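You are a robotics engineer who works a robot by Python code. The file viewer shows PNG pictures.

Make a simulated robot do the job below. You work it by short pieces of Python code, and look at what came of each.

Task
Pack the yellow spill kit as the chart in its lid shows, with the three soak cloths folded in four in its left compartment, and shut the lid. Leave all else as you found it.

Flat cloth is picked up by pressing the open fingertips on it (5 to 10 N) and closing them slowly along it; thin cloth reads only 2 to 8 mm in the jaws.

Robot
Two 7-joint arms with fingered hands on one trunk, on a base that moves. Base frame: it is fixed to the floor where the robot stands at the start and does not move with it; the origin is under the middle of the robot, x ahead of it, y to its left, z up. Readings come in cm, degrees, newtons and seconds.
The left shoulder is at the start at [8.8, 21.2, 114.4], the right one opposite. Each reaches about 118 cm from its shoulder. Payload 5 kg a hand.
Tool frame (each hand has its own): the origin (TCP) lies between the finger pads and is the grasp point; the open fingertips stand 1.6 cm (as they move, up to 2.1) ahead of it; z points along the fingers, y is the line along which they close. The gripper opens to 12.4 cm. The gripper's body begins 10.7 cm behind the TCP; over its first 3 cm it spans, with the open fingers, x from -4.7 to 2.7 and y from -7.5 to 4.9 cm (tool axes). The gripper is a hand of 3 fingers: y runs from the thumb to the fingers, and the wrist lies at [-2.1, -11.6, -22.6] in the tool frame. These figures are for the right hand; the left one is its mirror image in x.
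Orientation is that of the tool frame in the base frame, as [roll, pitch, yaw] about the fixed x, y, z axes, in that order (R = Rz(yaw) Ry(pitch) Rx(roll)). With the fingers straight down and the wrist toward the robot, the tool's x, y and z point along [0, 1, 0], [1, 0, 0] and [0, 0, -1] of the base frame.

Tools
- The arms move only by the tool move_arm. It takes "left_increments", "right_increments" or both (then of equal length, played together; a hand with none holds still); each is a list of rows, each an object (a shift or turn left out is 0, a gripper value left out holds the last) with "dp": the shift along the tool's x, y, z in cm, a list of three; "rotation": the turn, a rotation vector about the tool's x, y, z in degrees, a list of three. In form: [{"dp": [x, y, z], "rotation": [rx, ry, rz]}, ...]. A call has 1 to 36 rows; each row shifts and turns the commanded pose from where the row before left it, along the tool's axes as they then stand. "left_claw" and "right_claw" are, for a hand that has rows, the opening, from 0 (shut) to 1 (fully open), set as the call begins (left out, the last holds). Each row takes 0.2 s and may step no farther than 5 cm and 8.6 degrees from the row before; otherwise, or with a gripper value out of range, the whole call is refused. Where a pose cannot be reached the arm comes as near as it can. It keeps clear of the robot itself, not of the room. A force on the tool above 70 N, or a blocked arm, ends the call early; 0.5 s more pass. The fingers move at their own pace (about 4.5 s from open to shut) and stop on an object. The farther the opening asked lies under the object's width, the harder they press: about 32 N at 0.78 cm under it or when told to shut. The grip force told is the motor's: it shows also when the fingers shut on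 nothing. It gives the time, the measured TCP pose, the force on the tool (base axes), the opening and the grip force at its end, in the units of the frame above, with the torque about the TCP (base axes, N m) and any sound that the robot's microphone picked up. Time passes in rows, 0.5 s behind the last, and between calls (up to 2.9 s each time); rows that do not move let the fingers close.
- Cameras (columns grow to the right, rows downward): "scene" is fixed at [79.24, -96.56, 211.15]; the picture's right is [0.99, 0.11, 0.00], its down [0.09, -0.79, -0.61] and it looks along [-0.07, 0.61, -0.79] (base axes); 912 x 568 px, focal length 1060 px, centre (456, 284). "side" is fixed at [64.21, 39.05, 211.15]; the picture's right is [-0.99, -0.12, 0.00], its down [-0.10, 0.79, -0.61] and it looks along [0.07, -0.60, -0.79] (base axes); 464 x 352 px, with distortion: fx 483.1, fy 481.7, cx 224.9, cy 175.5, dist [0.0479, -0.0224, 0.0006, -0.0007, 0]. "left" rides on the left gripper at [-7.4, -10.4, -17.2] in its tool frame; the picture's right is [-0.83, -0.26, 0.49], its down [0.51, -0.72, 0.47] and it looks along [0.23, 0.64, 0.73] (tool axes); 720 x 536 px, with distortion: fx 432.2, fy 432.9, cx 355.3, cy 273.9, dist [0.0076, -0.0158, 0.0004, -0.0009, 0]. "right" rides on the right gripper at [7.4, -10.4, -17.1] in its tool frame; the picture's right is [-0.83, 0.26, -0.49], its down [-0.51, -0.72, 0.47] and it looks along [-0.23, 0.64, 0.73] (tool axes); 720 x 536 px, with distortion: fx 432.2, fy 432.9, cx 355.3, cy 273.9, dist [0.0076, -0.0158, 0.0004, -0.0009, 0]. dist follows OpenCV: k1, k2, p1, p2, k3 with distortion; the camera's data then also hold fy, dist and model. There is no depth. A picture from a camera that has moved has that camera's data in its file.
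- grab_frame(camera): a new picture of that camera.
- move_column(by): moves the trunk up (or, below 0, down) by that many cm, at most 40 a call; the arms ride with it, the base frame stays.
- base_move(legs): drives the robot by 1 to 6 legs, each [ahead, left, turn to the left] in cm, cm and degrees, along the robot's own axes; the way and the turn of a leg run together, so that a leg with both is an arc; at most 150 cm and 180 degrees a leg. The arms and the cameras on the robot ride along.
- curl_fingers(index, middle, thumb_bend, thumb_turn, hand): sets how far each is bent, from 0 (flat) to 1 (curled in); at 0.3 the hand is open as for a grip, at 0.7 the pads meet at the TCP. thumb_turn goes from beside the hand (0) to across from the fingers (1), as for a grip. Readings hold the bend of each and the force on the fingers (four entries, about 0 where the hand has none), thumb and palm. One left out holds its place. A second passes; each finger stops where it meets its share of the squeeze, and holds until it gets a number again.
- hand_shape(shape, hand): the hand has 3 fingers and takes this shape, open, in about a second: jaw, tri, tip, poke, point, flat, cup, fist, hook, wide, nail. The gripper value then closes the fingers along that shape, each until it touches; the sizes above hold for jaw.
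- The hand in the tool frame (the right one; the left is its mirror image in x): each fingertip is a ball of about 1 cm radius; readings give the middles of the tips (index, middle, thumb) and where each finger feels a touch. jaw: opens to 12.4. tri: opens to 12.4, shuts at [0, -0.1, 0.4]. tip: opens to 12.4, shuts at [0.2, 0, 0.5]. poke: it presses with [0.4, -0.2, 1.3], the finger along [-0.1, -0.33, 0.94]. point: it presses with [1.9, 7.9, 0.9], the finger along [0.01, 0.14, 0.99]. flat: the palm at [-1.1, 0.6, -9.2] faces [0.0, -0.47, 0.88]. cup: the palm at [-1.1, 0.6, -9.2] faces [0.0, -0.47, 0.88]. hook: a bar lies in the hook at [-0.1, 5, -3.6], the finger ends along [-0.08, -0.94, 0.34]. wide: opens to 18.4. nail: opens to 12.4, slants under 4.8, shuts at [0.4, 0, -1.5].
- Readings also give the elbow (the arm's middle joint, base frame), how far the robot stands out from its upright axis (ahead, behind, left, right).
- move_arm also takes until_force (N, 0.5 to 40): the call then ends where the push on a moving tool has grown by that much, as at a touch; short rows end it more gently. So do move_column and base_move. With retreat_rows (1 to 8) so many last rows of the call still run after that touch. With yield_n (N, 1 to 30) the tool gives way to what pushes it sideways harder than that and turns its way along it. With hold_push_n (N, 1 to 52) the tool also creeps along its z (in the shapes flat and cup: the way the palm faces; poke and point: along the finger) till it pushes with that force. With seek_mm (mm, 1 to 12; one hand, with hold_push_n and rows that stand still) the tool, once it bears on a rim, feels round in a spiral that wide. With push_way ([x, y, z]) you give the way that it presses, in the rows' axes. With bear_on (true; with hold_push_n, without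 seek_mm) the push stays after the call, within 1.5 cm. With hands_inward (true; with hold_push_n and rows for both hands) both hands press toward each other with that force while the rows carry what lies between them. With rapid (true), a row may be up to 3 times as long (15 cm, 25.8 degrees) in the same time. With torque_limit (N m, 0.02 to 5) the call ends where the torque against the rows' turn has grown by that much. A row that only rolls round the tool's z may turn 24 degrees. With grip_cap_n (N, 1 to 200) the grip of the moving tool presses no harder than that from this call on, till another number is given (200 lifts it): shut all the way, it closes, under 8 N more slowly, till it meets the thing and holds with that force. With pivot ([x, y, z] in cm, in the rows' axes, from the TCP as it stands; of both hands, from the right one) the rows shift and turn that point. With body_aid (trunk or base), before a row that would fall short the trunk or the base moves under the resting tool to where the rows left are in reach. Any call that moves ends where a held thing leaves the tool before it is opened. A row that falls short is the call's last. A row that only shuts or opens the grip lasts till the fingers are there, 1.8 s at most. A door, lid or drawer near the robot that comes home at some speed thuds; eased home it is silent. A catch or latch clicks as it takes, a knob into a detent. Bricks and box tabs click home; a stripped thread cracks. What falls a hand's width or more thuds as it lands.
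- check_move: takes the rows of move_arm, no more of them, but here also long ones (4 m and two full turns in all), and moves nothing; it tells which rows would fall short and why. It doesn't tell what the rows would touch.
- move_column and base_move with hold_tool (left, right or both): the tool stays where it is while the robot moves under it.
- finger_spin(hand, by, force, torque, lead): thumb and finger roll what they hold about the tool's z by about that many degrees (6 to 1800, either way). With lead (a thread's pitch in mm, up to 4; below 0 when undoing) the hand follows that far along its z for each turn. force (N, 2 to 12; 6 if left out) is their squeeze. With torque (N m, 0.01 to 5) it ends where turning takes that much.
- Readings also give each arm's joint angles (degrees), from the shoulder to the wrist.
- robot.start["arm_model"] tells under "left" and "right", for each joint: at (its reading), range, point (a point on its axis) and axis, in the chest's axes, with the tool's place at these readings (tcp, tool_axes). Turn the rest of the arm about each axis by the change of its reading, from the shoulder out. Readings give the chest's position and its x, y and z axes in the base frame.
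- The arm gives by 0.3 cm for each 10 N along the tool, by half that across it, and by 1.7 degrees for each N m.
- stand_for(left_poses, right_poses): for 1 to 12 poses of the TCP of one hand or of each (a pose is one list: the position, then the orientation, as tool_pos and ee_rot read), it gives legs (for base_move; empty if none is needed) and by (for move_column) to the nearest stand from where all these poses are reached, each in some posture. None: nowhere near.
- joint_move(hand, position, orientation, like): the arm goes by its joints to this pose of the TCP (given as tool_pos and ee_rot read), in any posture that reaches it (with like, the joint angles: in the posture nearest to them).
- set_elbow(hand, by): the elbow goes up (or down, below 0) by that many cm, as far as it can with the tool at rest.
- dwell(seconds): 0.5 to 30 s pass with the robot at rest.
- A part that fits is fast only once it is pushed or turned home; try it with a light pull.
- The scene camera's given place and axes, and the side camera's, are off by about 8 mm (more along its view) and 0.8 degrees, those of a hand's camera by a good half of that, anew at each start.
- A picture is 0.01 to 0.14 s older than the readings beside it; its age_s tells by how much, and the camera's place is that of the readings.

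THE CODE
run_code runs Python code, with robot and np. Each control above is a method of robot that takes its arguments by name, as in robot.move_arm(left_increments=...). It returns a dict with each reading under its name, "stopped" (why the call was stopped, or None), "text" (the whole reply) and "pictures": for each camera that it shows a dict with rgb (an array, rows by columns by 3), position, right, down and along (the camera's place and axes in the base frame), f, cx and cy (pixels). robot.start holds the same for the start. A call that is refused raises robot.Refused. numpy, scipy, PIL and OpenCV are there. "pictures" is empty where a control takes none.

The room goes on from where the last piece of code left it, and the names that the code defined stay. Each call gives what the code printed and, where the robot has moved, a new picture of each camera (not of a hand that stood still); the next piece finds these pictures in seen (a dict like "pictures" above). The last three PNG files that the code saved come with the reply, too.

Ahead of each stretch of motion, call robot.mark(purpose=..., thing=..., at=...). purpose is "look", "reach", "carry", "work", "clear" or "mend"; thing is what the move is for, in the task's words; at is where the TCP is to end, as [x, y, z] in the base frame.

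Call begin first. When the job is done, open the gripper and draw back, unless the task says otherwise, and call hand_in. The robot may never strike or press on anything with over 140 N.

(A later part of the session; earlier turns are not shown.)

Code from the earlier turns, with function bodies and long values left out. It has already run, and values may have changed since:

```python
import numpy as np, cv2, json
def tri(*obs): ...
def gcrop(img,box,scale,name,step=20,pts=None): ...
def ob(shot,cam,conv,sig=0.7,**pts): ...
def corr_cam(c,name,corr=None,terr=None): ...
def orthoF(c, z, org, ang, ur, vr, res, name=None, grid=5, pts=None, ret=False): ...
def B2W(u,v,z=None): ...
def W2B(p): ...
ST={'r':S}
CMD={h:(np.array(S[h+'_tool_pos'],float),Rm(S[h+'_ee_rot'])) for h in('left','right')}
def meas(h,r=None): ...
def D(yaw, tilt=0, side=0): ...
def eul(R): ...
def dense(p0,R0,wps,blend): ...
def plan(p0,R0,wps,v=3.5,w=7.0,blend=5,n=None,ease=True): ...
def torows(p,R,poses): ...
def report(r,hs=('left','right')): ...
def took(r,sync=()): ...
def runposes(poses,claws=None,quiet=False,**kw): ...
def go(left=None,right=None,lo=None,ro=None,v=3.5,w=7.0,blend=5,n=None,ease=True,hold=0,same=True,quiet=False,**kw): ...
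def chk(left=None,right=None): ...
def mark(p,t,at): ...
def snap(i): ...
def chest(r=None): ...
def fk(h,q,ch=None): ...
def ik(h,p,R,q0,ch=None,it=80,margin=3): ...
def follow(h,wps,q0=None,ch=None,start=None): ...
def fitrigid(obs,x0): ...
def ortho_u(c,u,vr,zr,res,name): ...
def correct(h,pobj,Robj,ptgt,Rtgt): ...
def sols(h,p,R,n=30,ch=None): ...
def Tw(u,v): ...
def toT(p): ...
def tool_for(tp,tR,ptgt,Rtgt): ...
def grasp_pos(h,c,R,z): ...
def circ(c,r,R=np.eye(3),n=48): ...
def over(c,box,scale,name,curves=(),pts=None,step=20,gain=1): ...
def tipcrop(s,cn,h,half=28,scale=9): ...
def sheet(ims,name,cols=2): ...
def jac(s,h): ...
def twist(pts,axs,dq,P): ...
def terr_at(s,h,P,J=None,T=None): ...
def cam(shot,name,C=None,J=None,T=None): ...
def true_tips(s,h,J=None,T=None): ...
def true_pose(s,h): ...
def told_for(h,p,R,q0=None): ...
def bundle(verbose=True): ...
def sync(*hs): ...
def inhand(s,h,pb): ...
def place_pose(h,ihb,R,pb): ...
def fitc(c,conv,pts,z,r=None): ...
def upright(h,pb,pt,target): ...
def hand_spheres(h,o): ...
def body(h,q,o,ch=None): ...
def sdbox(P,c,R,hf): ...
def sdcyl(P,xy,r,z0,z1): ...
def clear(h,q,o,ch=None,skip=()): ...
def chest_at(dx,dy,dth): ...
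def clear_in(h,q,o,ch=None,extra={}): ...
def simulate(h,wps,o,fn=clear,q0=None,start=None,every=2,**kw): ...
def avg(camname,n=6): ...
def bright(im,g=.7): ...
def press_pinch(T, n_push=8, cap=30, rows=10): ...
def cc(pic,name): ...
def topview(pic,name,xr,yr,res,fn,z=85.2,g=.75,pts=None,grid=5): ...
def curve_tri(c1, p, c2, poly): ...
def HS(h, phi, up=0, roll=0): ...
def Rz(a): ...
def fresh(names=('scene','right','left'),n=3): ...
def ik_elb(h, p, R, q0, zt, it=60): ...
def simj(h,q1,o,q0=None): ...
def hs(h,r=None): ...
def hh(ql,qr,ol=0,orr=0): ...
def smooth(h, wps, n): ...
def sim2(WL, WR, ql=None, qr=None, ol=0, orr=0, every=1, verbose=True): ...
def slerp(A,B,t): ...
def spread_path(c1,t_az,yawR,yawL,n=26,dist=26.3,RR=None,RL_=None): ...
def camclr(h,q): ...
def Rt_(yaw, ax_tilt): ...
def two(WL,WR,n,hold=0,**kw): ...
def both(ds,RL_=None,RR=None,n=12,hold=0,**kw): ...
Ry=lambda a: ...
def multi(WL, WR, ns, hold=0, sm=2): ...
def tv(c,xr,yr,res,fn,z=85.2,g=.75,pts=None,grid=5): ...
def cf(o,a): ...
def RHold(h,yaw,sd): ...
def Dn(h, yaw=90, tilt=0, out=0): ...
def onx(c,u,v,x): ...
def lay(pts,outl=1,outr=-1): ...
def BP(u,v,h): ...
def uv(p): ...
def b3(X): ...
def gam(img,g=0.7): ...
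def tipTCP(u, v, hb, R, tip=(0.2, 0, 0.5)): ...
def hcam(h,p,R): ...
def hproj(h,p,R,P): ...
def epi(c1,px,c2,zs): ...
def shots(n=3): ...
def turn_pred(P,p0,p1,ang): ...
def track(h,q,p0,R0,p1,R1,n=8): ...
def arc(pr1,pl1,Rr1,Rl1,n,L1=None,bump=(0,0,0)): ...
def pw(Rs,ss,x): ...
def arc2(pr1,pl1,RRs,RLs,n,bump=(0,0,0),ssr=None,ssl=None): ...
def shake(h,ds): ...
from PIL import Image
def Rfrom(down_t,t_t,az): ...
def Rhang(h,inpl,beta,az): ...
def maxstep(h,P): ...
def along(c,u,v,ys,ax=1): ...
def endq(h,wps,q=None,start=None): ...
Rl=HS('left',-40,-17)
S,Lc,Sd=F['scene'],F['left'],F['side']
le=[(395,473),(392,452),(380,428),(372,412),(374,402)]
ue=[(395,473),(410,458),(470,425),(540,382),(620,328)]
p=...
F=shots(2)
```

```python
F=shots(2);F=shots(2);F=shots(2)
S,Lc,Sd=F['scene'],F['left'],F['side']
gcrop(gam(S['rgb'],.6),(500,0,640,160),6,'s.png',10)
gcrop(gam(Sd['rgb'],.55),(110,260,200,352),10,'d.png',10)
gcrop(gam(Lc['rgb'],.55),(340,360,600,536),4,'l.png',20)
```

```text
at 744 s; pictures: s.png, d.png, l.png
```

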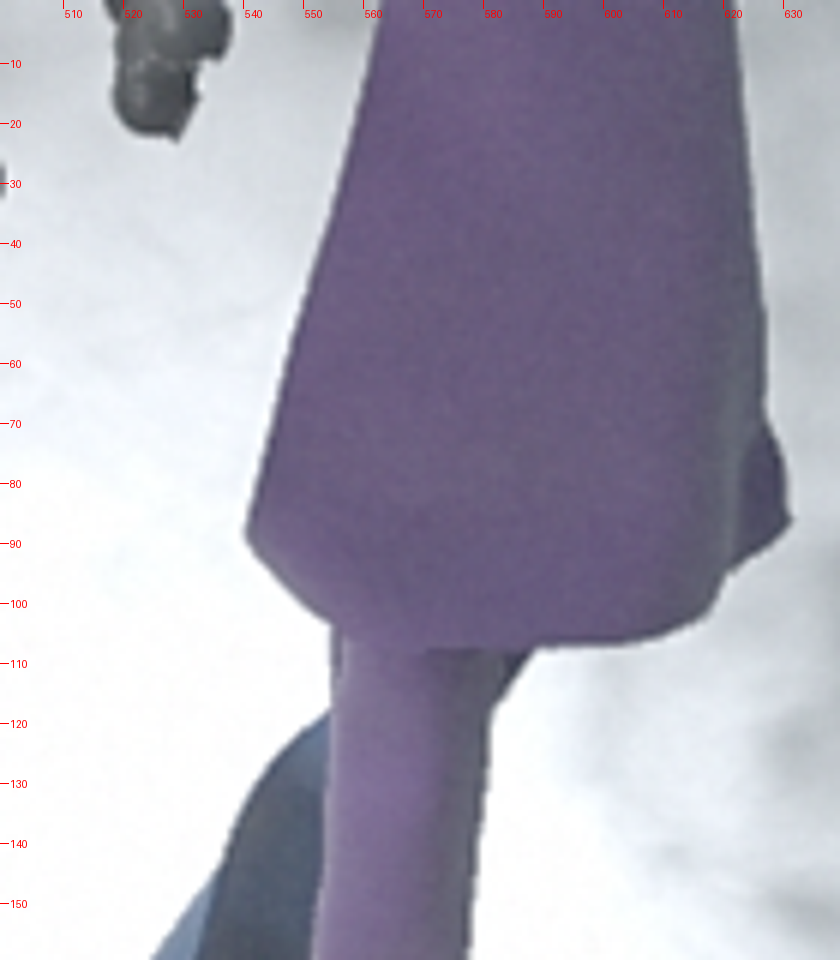

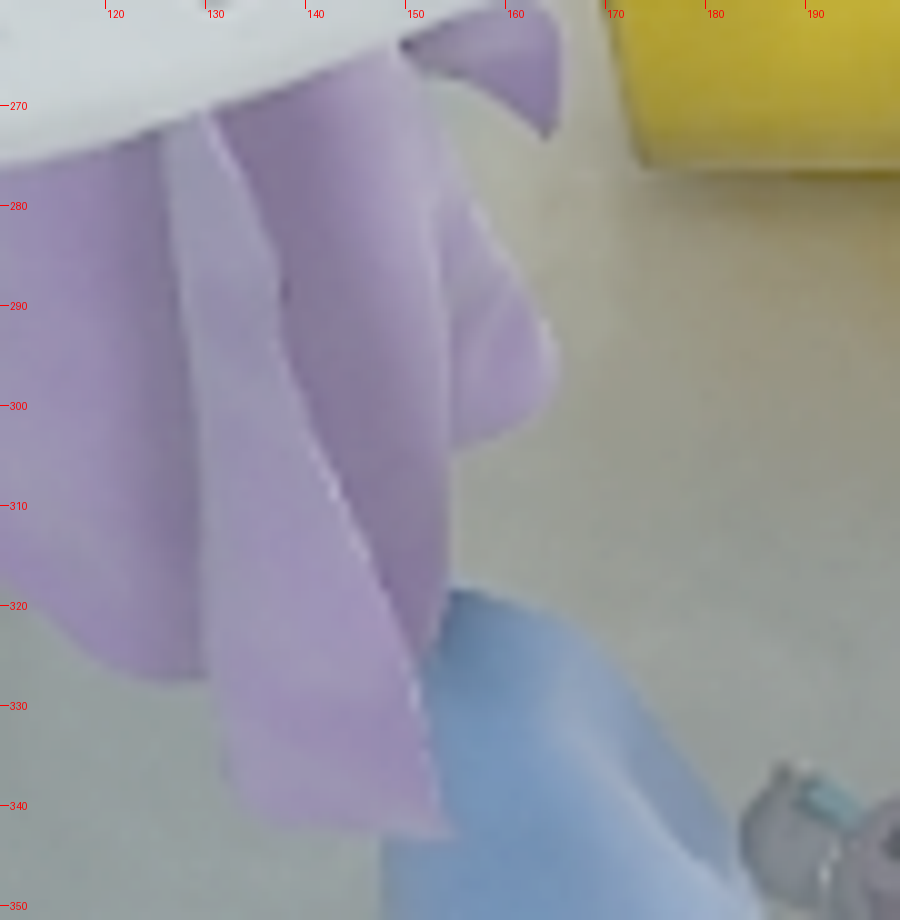

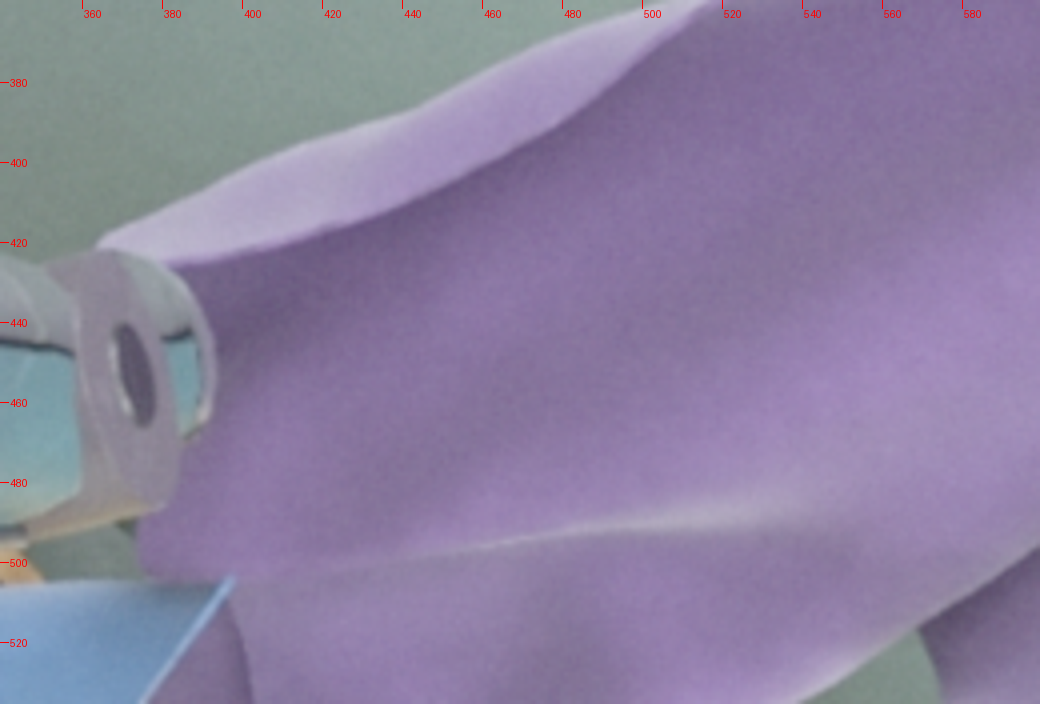

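```python
r=robot.dwell(seconds=4);ST['r']=r
ims=[]
for i in range(4):
    f=fresh(['side'],1);ims.append(gam(f['side']['rgb'],.55)[270:352,110:190])
Image.fromarray(np.concatenate(ims,1)).resize((1280,328),Image.BICUBIC).save('d.png')
F=shots(1);S,Lc,Sd=F['scene'],F['left'],F['side']
gcrop(gam(S['rgb'],.6),(500,0,640,160),6,'s.png',10)
gcrop(gam(Lc['rgb'],.55),(340,330,600,536),4,'l.png',20)
```

```text
at 749 s; pictures: scene, side, d.png, s.png, l.png
```

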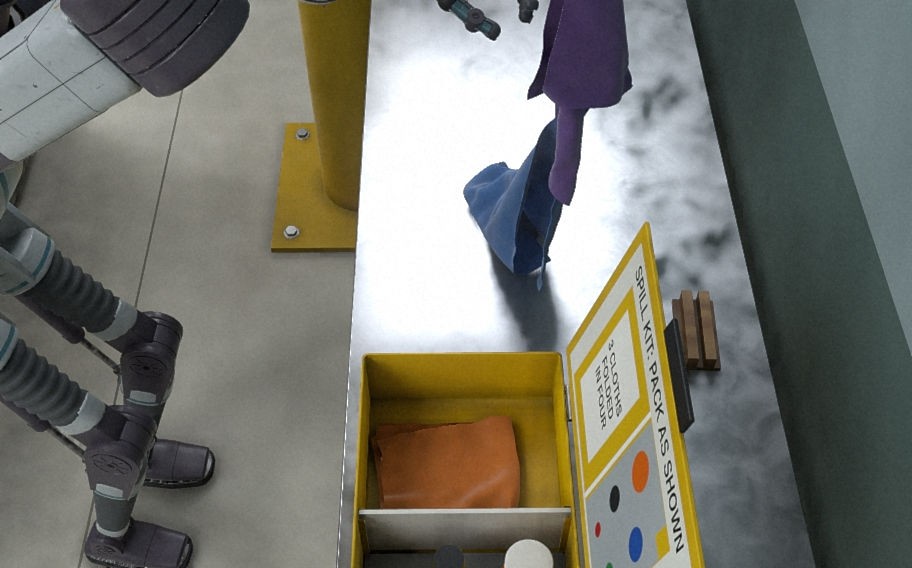

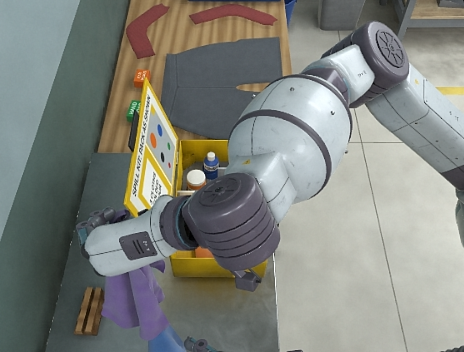

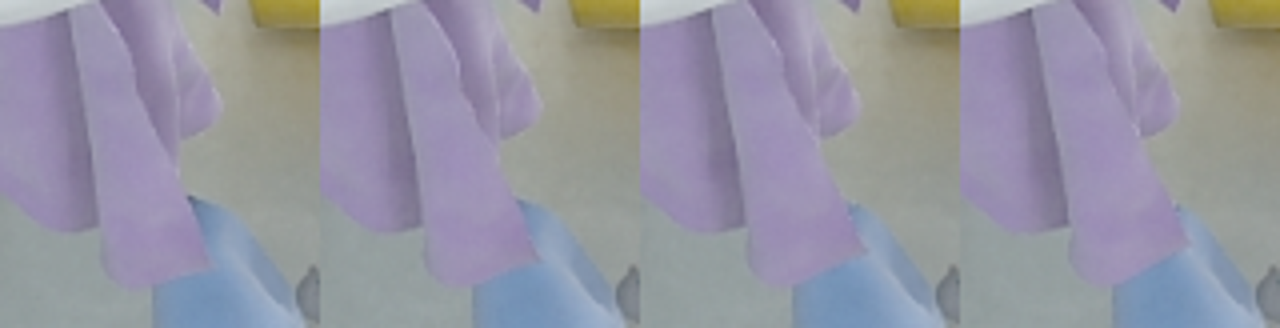

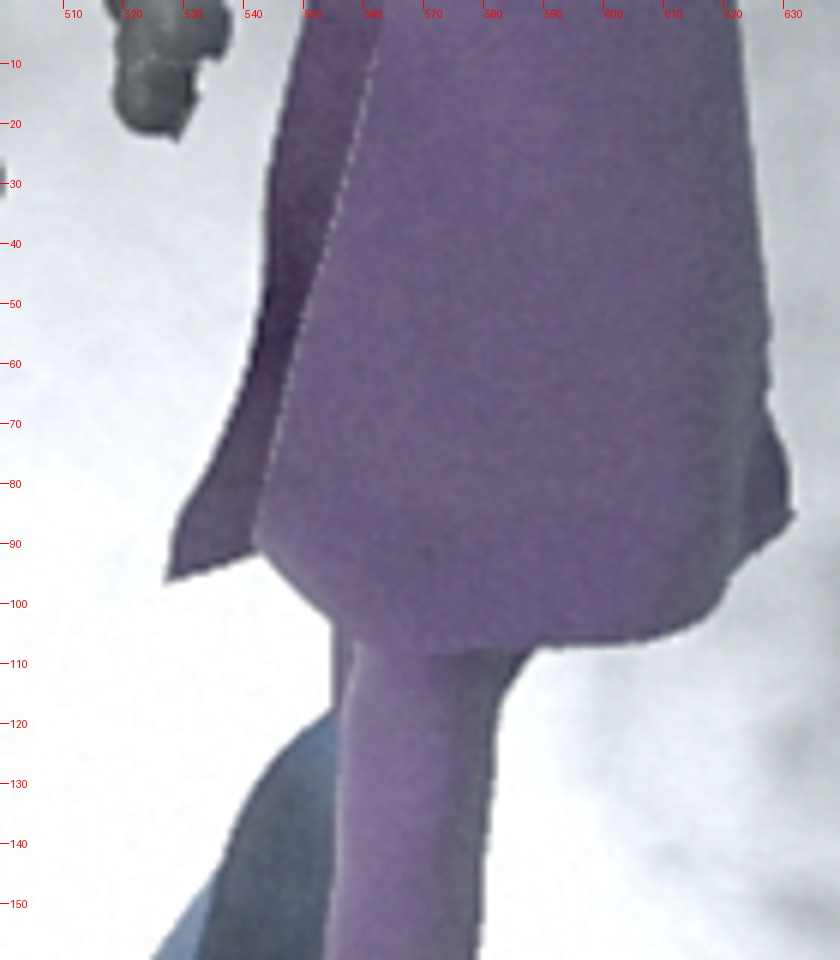

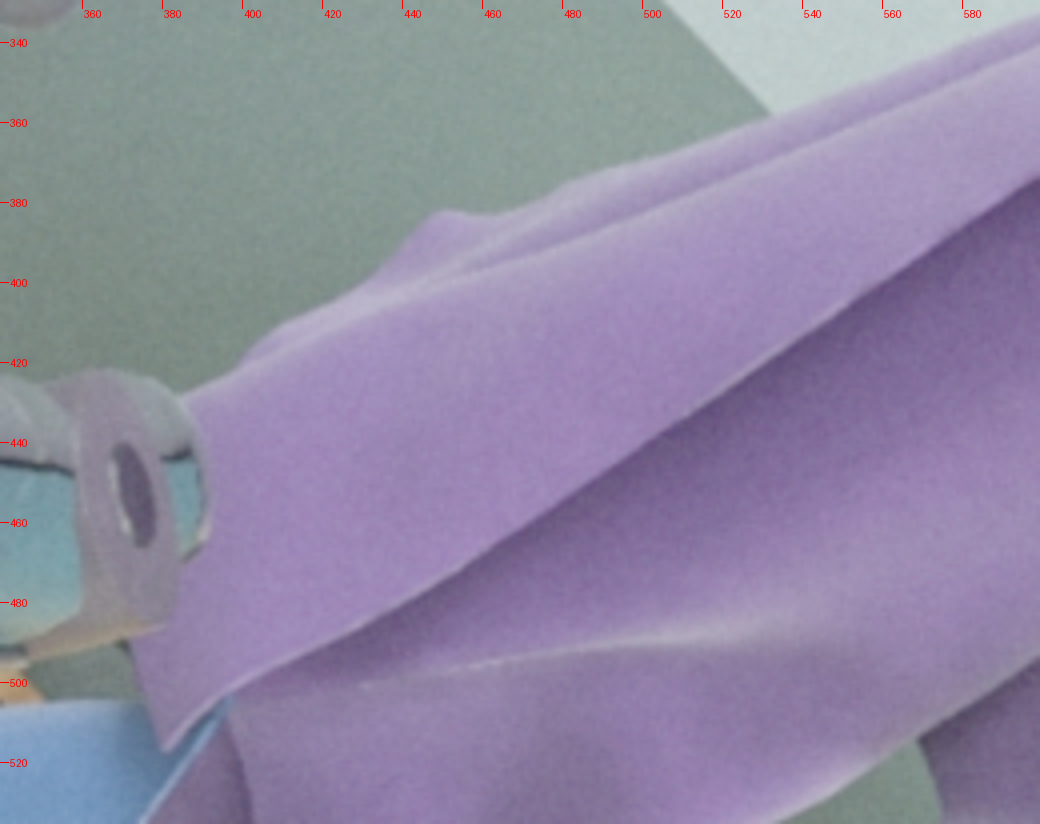

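```python
for inp,b,az,pos in((34,0,-62,[85,2,149.]),(30,0,-55,[85,2,149.])):
    print(endq('right',[(np.array(pos),Rhang('right',inp,b,az))])[:3])
for phi in(-30,-15,0):
    print(phi,endq('left',[(np.array([82,9,119.]),HS('left',phi,-12))])[:3])
mark('mend','purple soak cloth',[85,2,149])
r=go(right=[(np.array([85,2,149.]),Rhang('right',32,0,-60))],w=3,hold=8)
def series(n=4,box=(110,250,200,352)):
    ims=[]
    for i in range(n):
        f=fresh(['side'],1);ims.append(gam(f['side']['rgb'],.55)[box[1]:box[3],box[0]:box[2]])
    im=np.concatenate(ims,1);Image.fromarray(im).resize((im.shape[1]*3,im.shape[0]*3),Image.BICUBIC).save('d.png')
series()
F=shots(1);S,Lc,Sd=F['scene'],F['left'],F['side']
gcrop(gam(S['rgb'],.6),(480,0,640,180),5,'s.png',10)
gcrop(gam(Lc['rgb'],.55),(300,280,640,536),3,'l.png',20)
```

```text
(array([150.3 ,  13.1 , -90.05,  73.86,  76.01, -89.45,  18.91]), np.float64(0.0), np.float64(5.9))
(array([148.72,  15.78, -87.08,  74.75,  79.43, -85.61,  14.11]), np.float64(0.0), np.float64(5.8))
-30 (array([ 65.83,  33.75, -40.36, 128.2 ,  -9.44, -84.52, 136.17]), np.float64(0.0), np.float64(10.2))
-15 (array([  69.88,   27.1 ,  -46.51,  124.99,  -22.31, -100.91,  138.97]), np.float64(0.0), np.float64(9.5))
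0 (array([  70.17,   17.59,  -46.85,  118.52,  -37.61, -112.  ,  135.74]), np.float64(0.0), np.float64(9.0))
right pos [ 85.13   1.93 148.89] rot [179.8  32.  119.9] F [-0.4  0.1 -0.2] T [-0.01 -0.03 -0.01] open 0.0 grip 30.0 elb [ 50. -32. 154.] q [149.  14. -89.  74.  77. -88.  18.]
  | right joints allow a turn about the tool's z of: [120.0, -80.0]
at 752 s; pictures: scene, right, side, d.png, s.png, l.png
```

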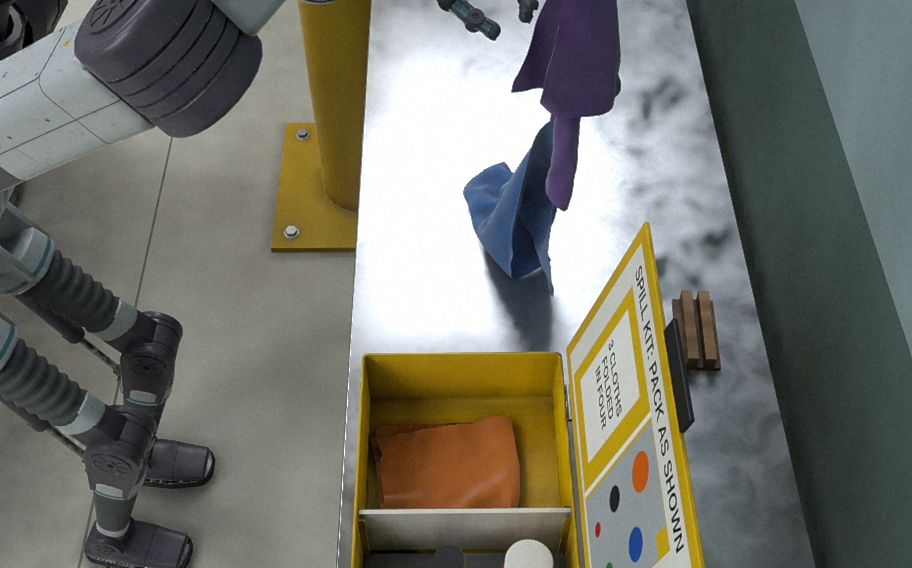

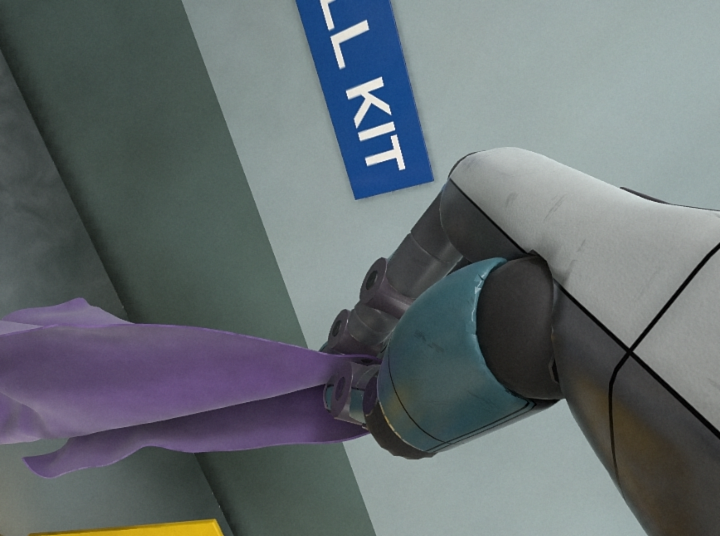

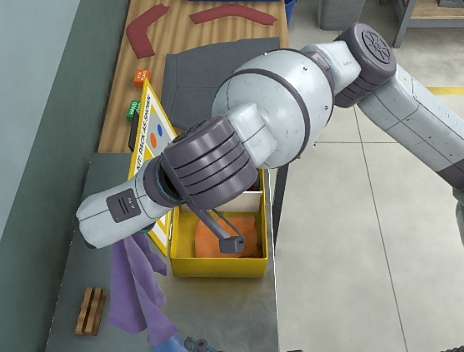

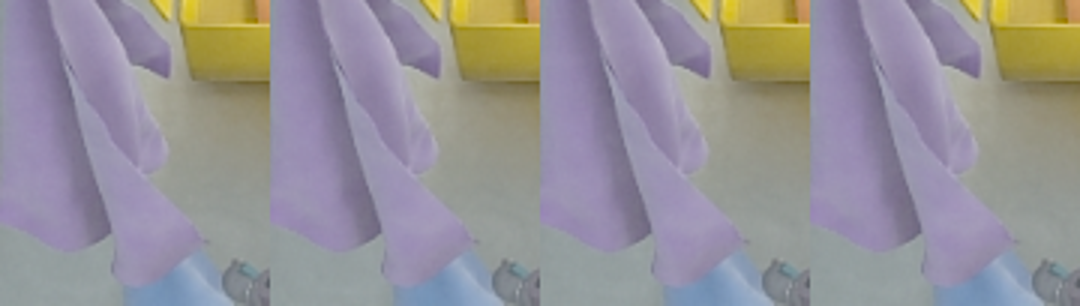

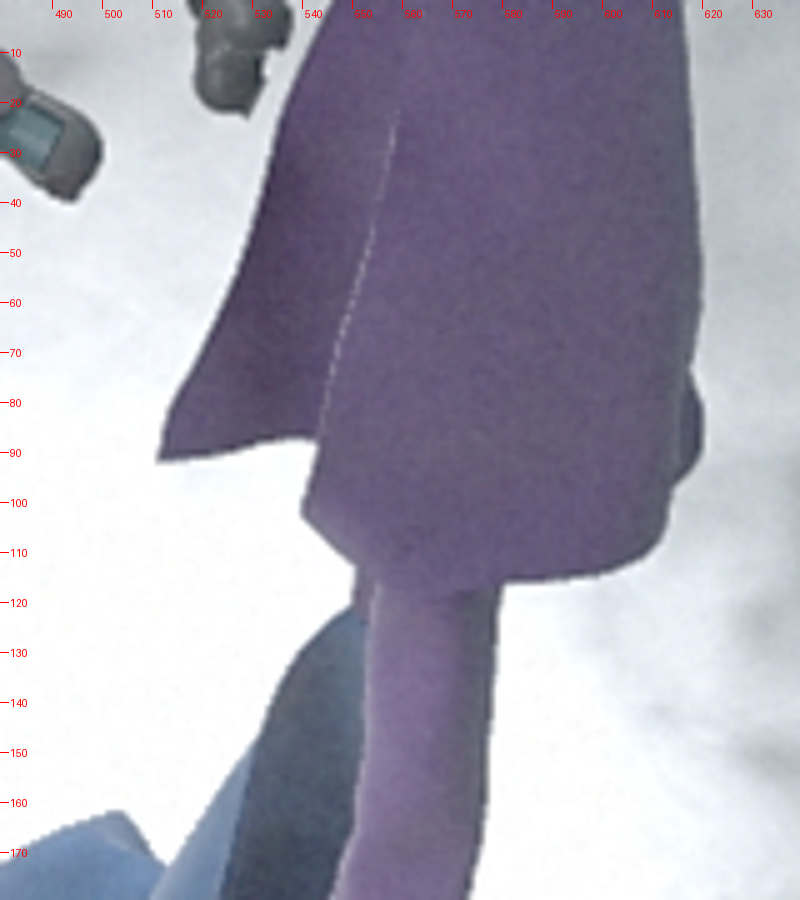

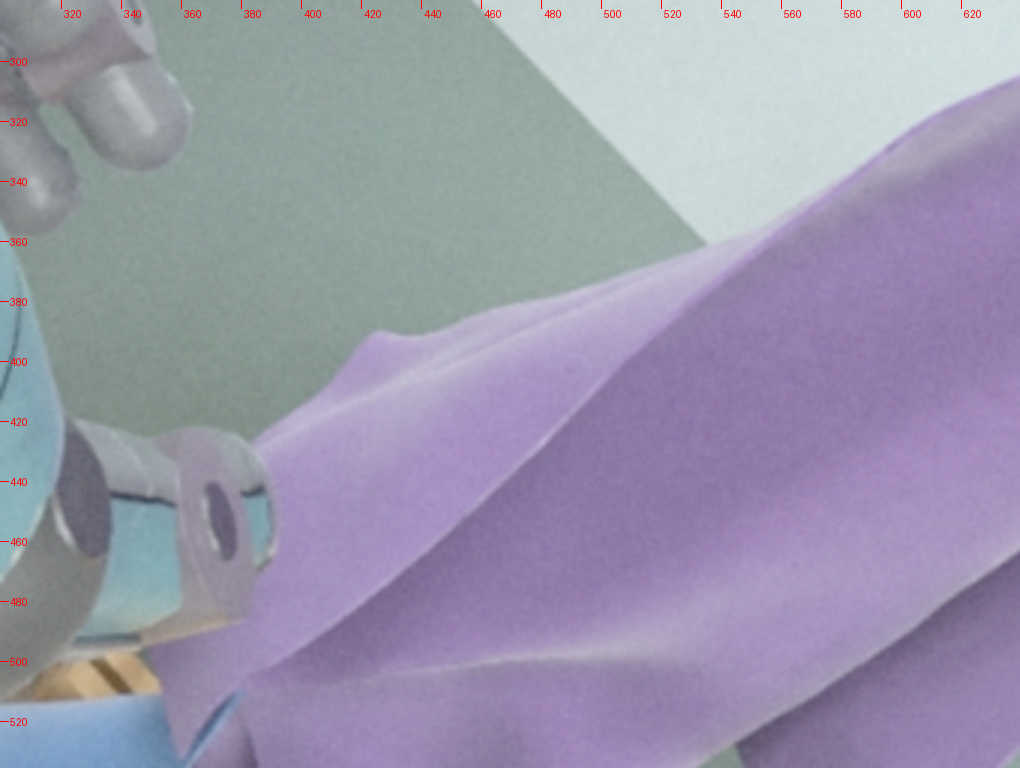

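```python
F=shots(2);S,Lc,Sd=F['scene'],F['left'],F['side']
gcrop(gam(Sd['rgb'],.55),(110,260,200,352),10,'d.png',10)
gcrop(gam(S['rgb'],.6),(490,0,590,130),7,'s.png',10)
gcrop(gam(Lc['rgb'],.55),(320,380,520,536),5,'l.png',20)
print('A',tri((S,511,92),(Lc,361,533)),tri((S,511,92),(Sd,179,330)))
```

```text
A (array([ 76.94,   6.52, 117.45]), [0.09, 0.09]) (array([ 77.05,   6.77, 117.32]), [0.05, 0.05])
at 752 s; pictures: d.png, s.png, l.png
```

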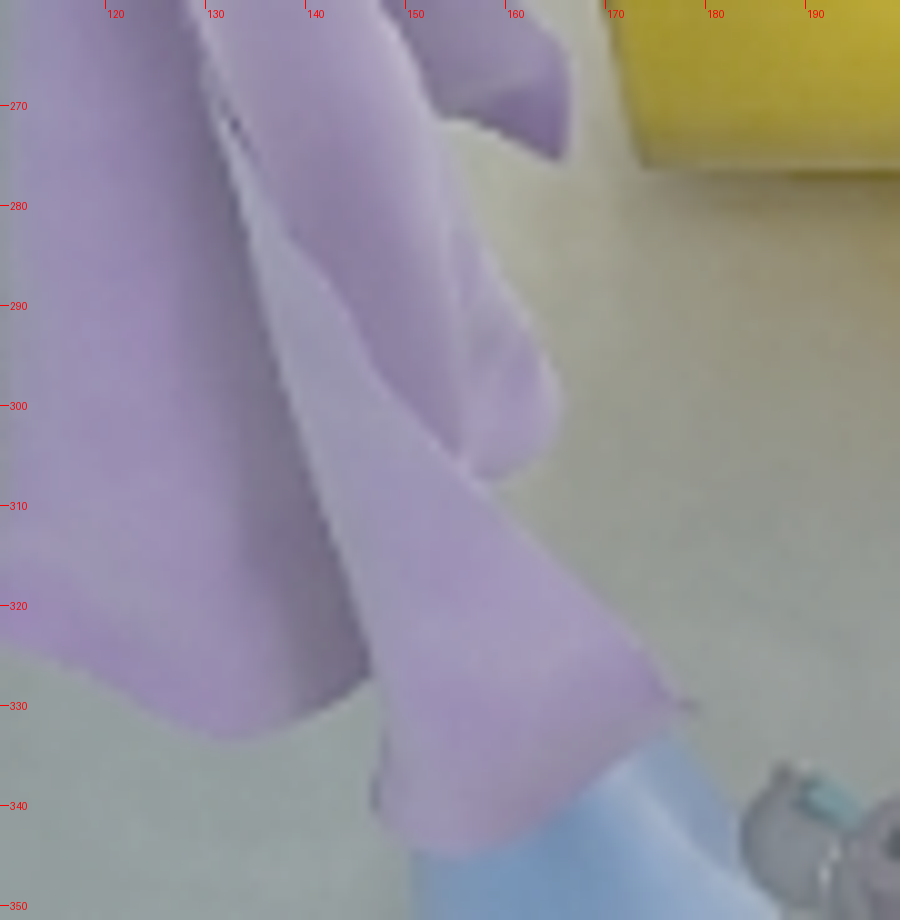

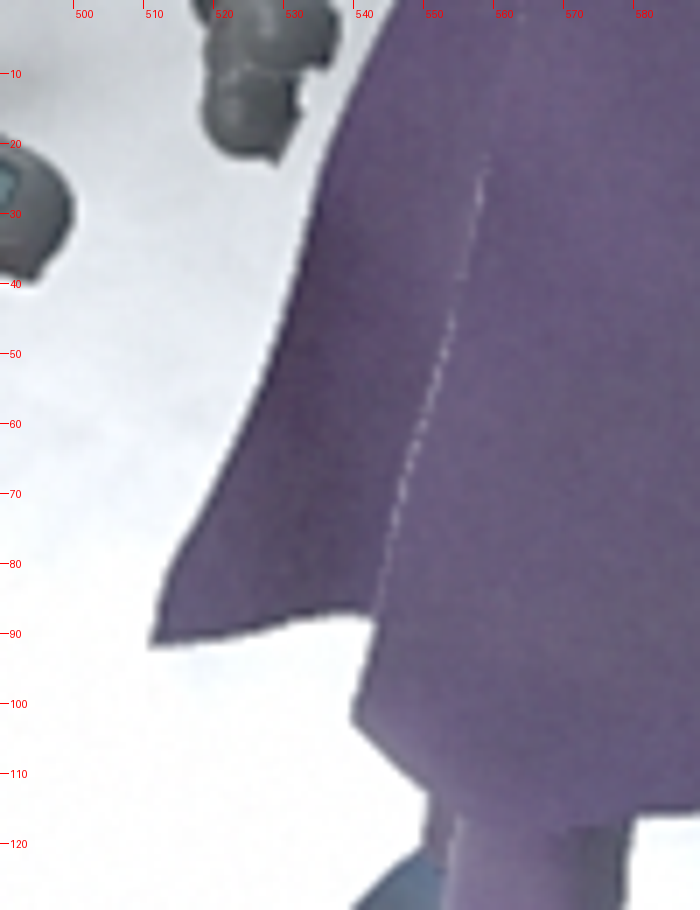

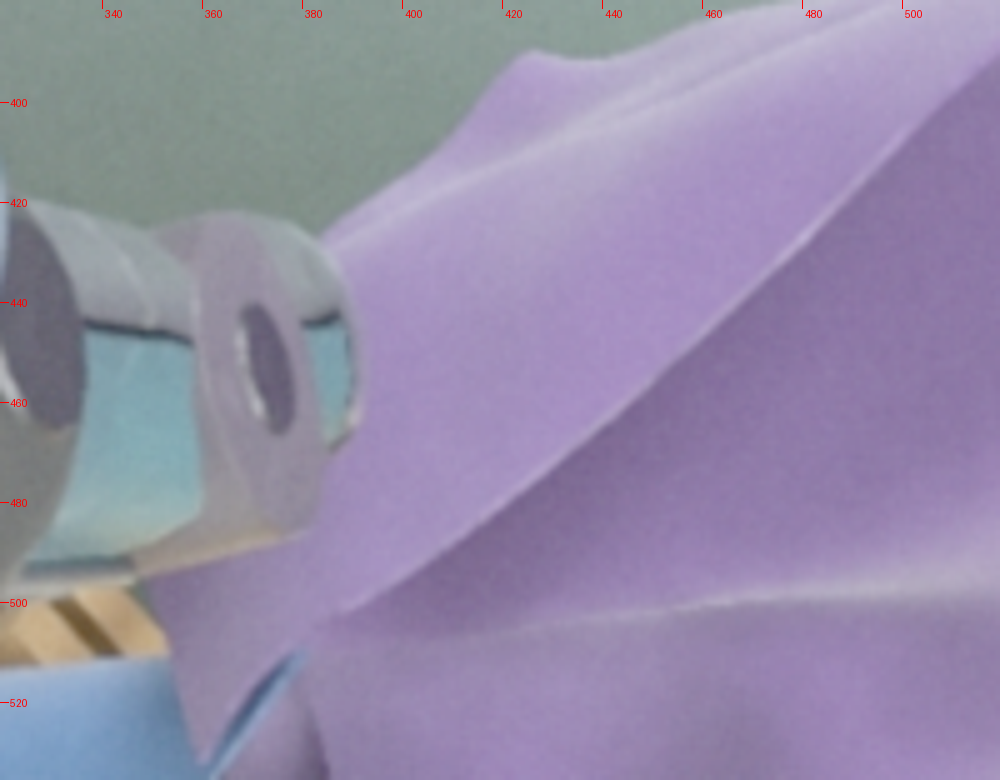

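```python
se=[(511,92),(522,91),(532,88.5),(543,88),(552,88)]
for p in((172,335),(166,340),(160,344),(154,345)): print('short',p,curve_tri(Sd,p,S,se))
ue=[(361,533),(366,520),(378,508),(410,488),(445,460),(500,406)]
for p in((513,81),(520,68),(528,50),(534,27)): print('long',p,curve_tri(S,p,Lc,ue))
print('J',tri((S,550,120),(Lc,381,510)))
print('ridge',curve_tri(Sd,(155,290),Lc,[(400,506),(460,500),(520,493)]),curve_tri(Sd,(153,275),Lc,[(400,506),(460,500),(520,493)]))
```

```text
short (172, 335) (array([ 78.35,   7.7 , 116.76]), 0.01)
short (166, 340) (array([ 79.42,   8.65, 116.35]), 0.01)
short (160, 344) (array([ 80.48,   9.4 , 115.91]), 0.0)
short (154, 345) (array([ 81.61,   9.68, 115.79]), 0.01)
long (513, 81) (array([ 77.18,   7.  , 118.99]), 0.0)
long (520, 68) (array([ 77.98,   6.77, 121.44]), 0.02)
long (528, 50) (array([ 78.79,   6.91, 124.26]), 0.02)
long (534, 27) (array([ 79.32,   7.38, 127.48]), 0.02)
J (array([ 82.24,   4.61, 114.79]), [0.11, 0.11])
ridge (array([ 82.33,   1.5 , 122.82]), 0.02) (array([ 83.61,  -0.53, 122.95]), 0.96)
at 752 s; pictures: none, as the robot has not moved
```

```python
W=[(np.array([73.6,10.5,122.]),HS('left',-32,-16)),(np.array([73.8,6.6,120.9]),HS('left',-25,-16)),(np.array([79.2,7.6,119.3]),HS('left',-17,-16))]
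q,e,m,pts=endq('left',W);print(q.round(0),e,m,pts[3].round(0),pts[5].round(0))
print(endq('left',W[:2])[0].round(0))
P=plan(*CMD['left'],W,1.6,4,2)
print(robot.check_move(left_increments=torows(*CMD['left'],P))['text'][:300])
for p,R_ in P: print(p.round(1),(p+R_@[0,-3.3,.3]).round(1),(p+R_@[-.85,3.3,.45]).round(1))
```

```text
[  72.   27.  -48.  129.  -18. -106.  137.] 0.0 9.4 [45. 39. 99.] [ 55.   3. 123.]
[  70.   30.  -46.  138.  -12. -106.  134.]
every row is in reach
left fingertips at the last pose, as now bent (base frame): [[80.6, 10.6, 119.9], [80.0, 10.8, 117.6], [78.3, 4.3, 119.2]]
[ 75.9  13.3 123.5] [ 74.   10.5 123.4] [ 78.5  15.4 124.2]
[ 75.1  12.4 123. ] [ 73.4   9.6 122.9] [ 77.6  14.6 123.7]
[ 74.3  11.2 122.4] [ 72.7   8.3 122.3] [ 76.7  13.6 123.1]
[ 73.8   9.8 121.8] [ 72.3   6.8 121.8] [ 76.   12.3 122.5]
[ 73.7   8.3 121.4] [ 72.4   5.2 121.3] [ 75.9  10.9 122.1]
[ 74.4   7.1 120.8] [ 73.3   3.9 120.7] [ 76.4   9.8 121.5]
[ 75.9   7.  120.3] [ 74.9   3.8 120.2] [ 77.7   9.8 121. ]
[ 77.4   7.3 119.8] [ 76.6   4.1 119.8] [ 79.1  10.1 120.5]
[ 78.6   7.5 119.5] [ 77.9   4.3 119.4] [ 80.2  10.4 120.2]
[ 79.2   7.6 119.3] [ 78.5   4.4 119.2] [ 80.8  10.6 120. ]
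at 752 s; pictures: scene, side
```

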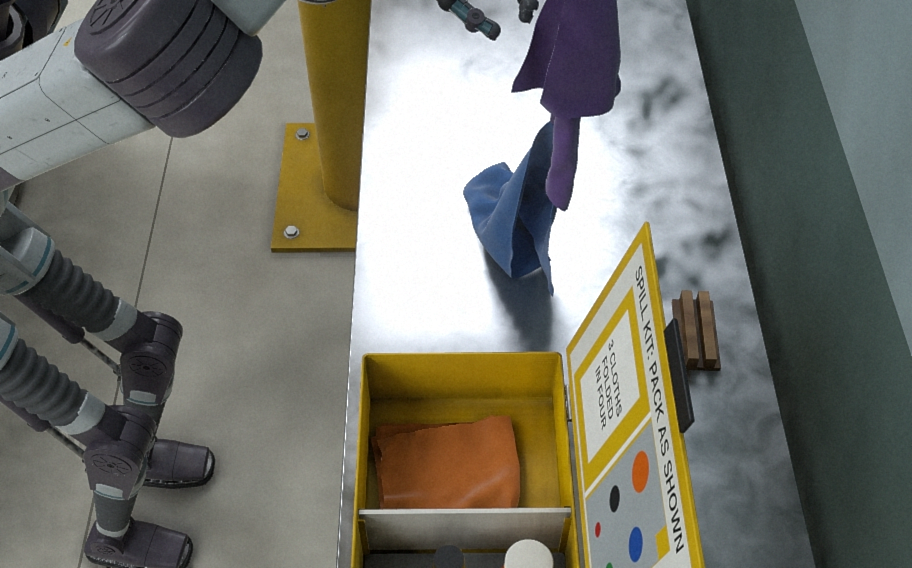

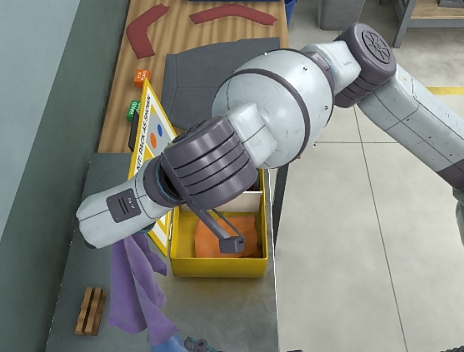

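```python
W[-1]=(np.array([79.3,8.1,119.2]),HS('left',-17,-16))
mark('reach','purple soak cloth',W[-1][0])
r=go(left=W,v=1.6,w=4,blend=2,hold=3)
F=shots(2);S,Lc,Sd=F['scene'],F['left'],F['side']
gcrop(gam(Sd['rgb'],.55),(120,270,230,352),9,'d.png',10)
gcrop(gam(S['rgb'],.6),(470,0,590,130),7,'s.png',10)
gcrop(gam(Lc['rgb'],.55),(260,260,540,536),3.4,'l.png',20)
```

```text
left pos [ 79.05   8.12 119.2 ] rot [-179.    73.9  163.5] F [ 0.   1.  -0.9] T [ 0.   -0.14 -0.19] open 4.54 grip 0.1 elb [44. 39. 99.] q [  71.   28.  -47.  129.  -17. -106.  137.]
  | left joints allow a turn about the tool's z of: [360.0, -60.0]
at 756 s; pictures: scene, left, side, d.png, s.png, l.png
```

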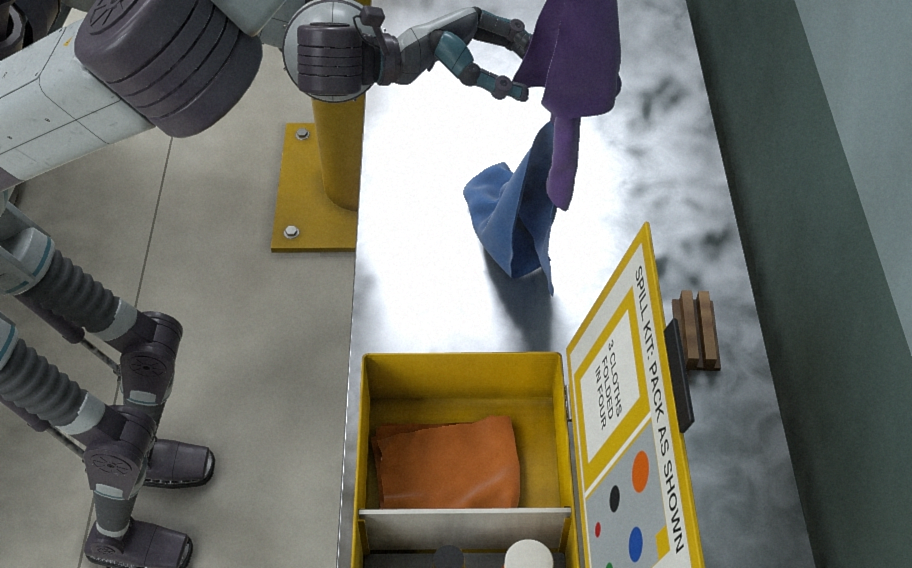

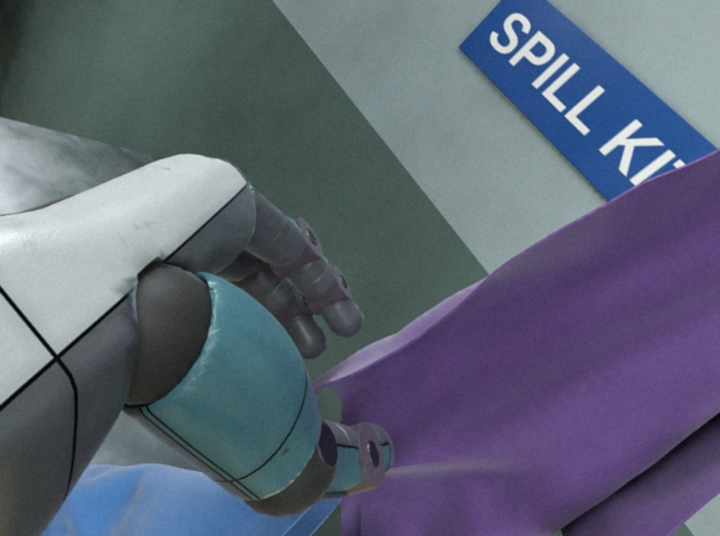

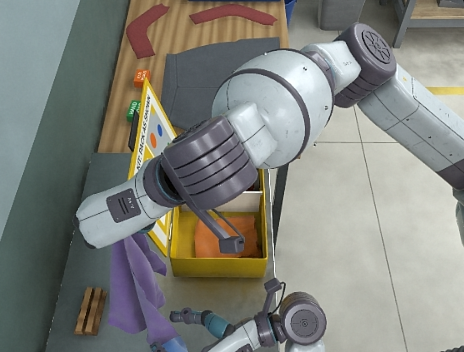

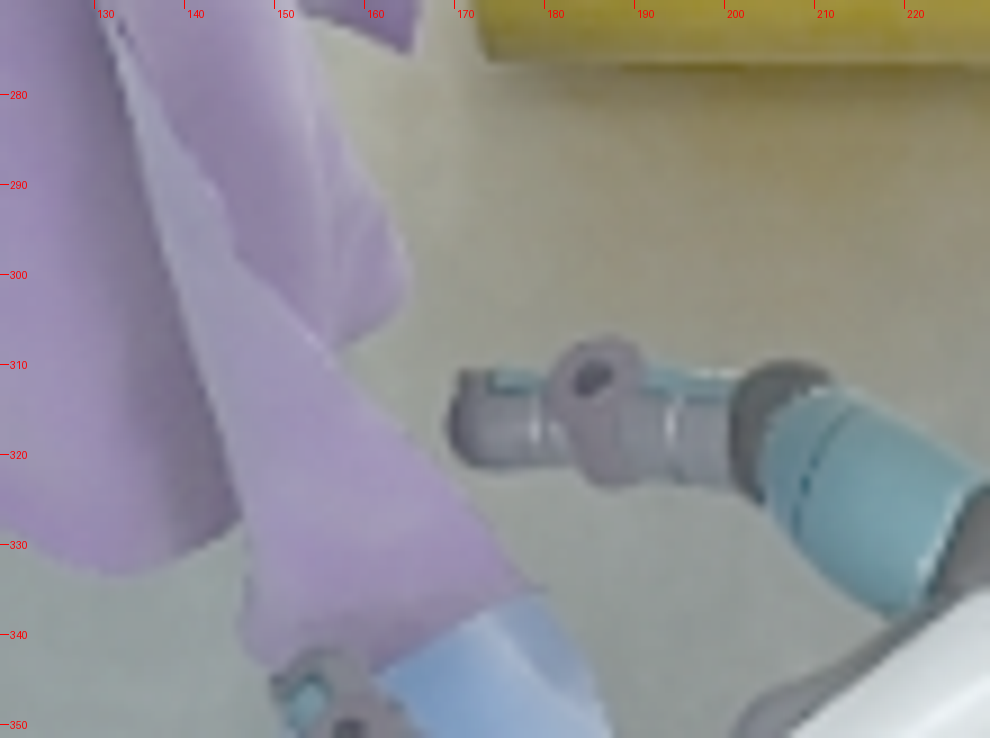

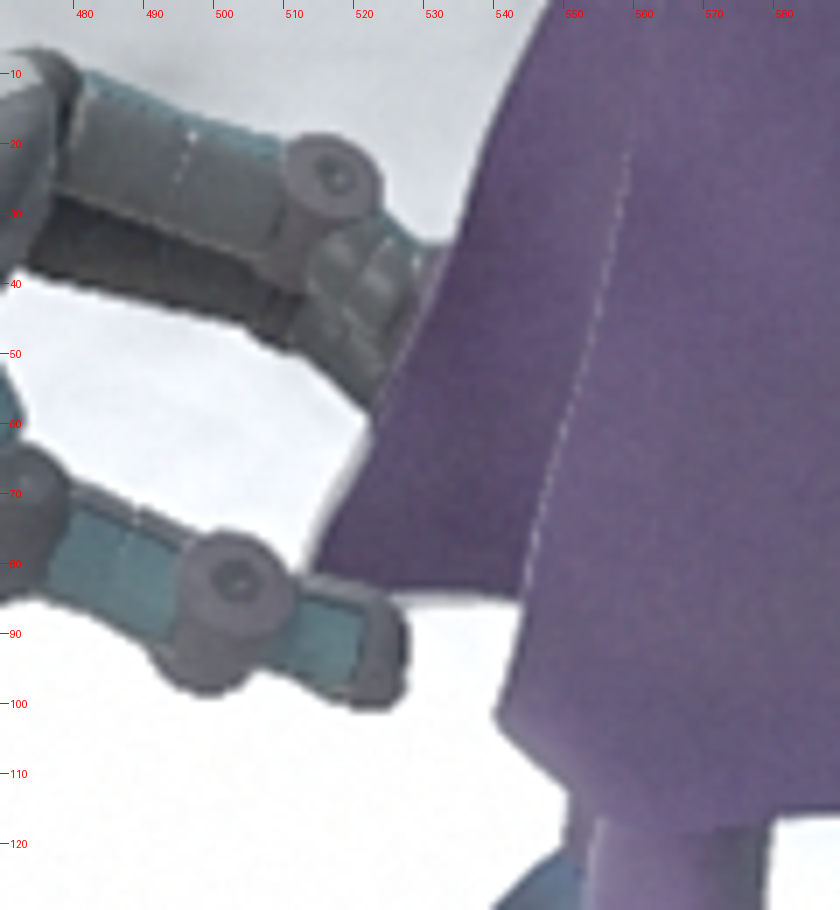

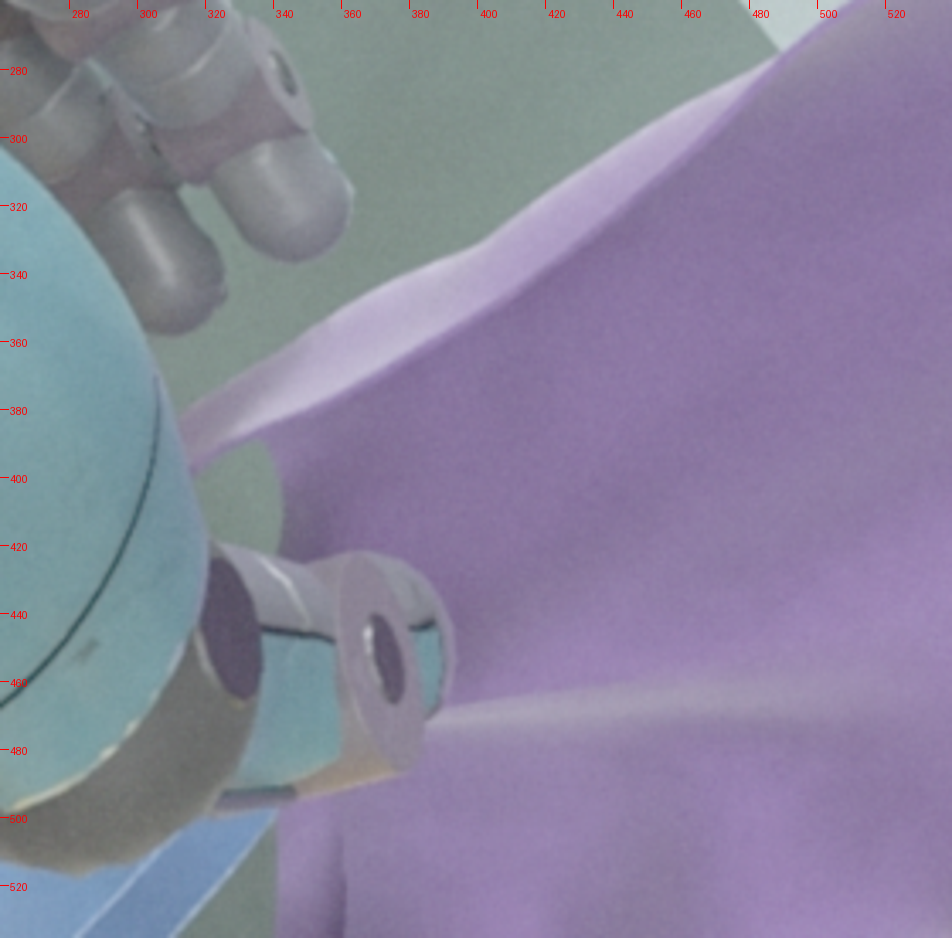

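```python
p,R_=CMD['left'];P=plan(p,R_,[(p+[.9,.5,0],R_)],n=3,ease=False)
r=runposes({'left':P+[P[-1]]*7},{'left':0},grip_cap_n=30)
print(r['left_fingertips'],r['left_bend'])
F=shots(2);S,Lc,Sd=F['scene'],F['left'],F['side']
gcrop(gam(S['rgb'],.6),(470,0,590,130),7,'s.png',10)
```

```text
left pos [ 80.02   8.61 119.2 ] rot [-178.9   73.8  163.5] F [ 0.   1.  -0.5] T [ 0.   -0.13 -0.19] open 0.0 grip 30.0 elb [44. 40. 99.] q [  71.   28.  -47.  128.  -16. -104.  137.]
  | left joints allow a turn about the tool's z of: [360.0, -60.0]
[[-0.92, 0.71, 0.59], [1.56, 0.36, 0.68], [0.1, -1.04, 0.42]] [0.7, 0.71, 0.7, 1.0]
at 760 s; pictures: scene, left, side, s.png
```

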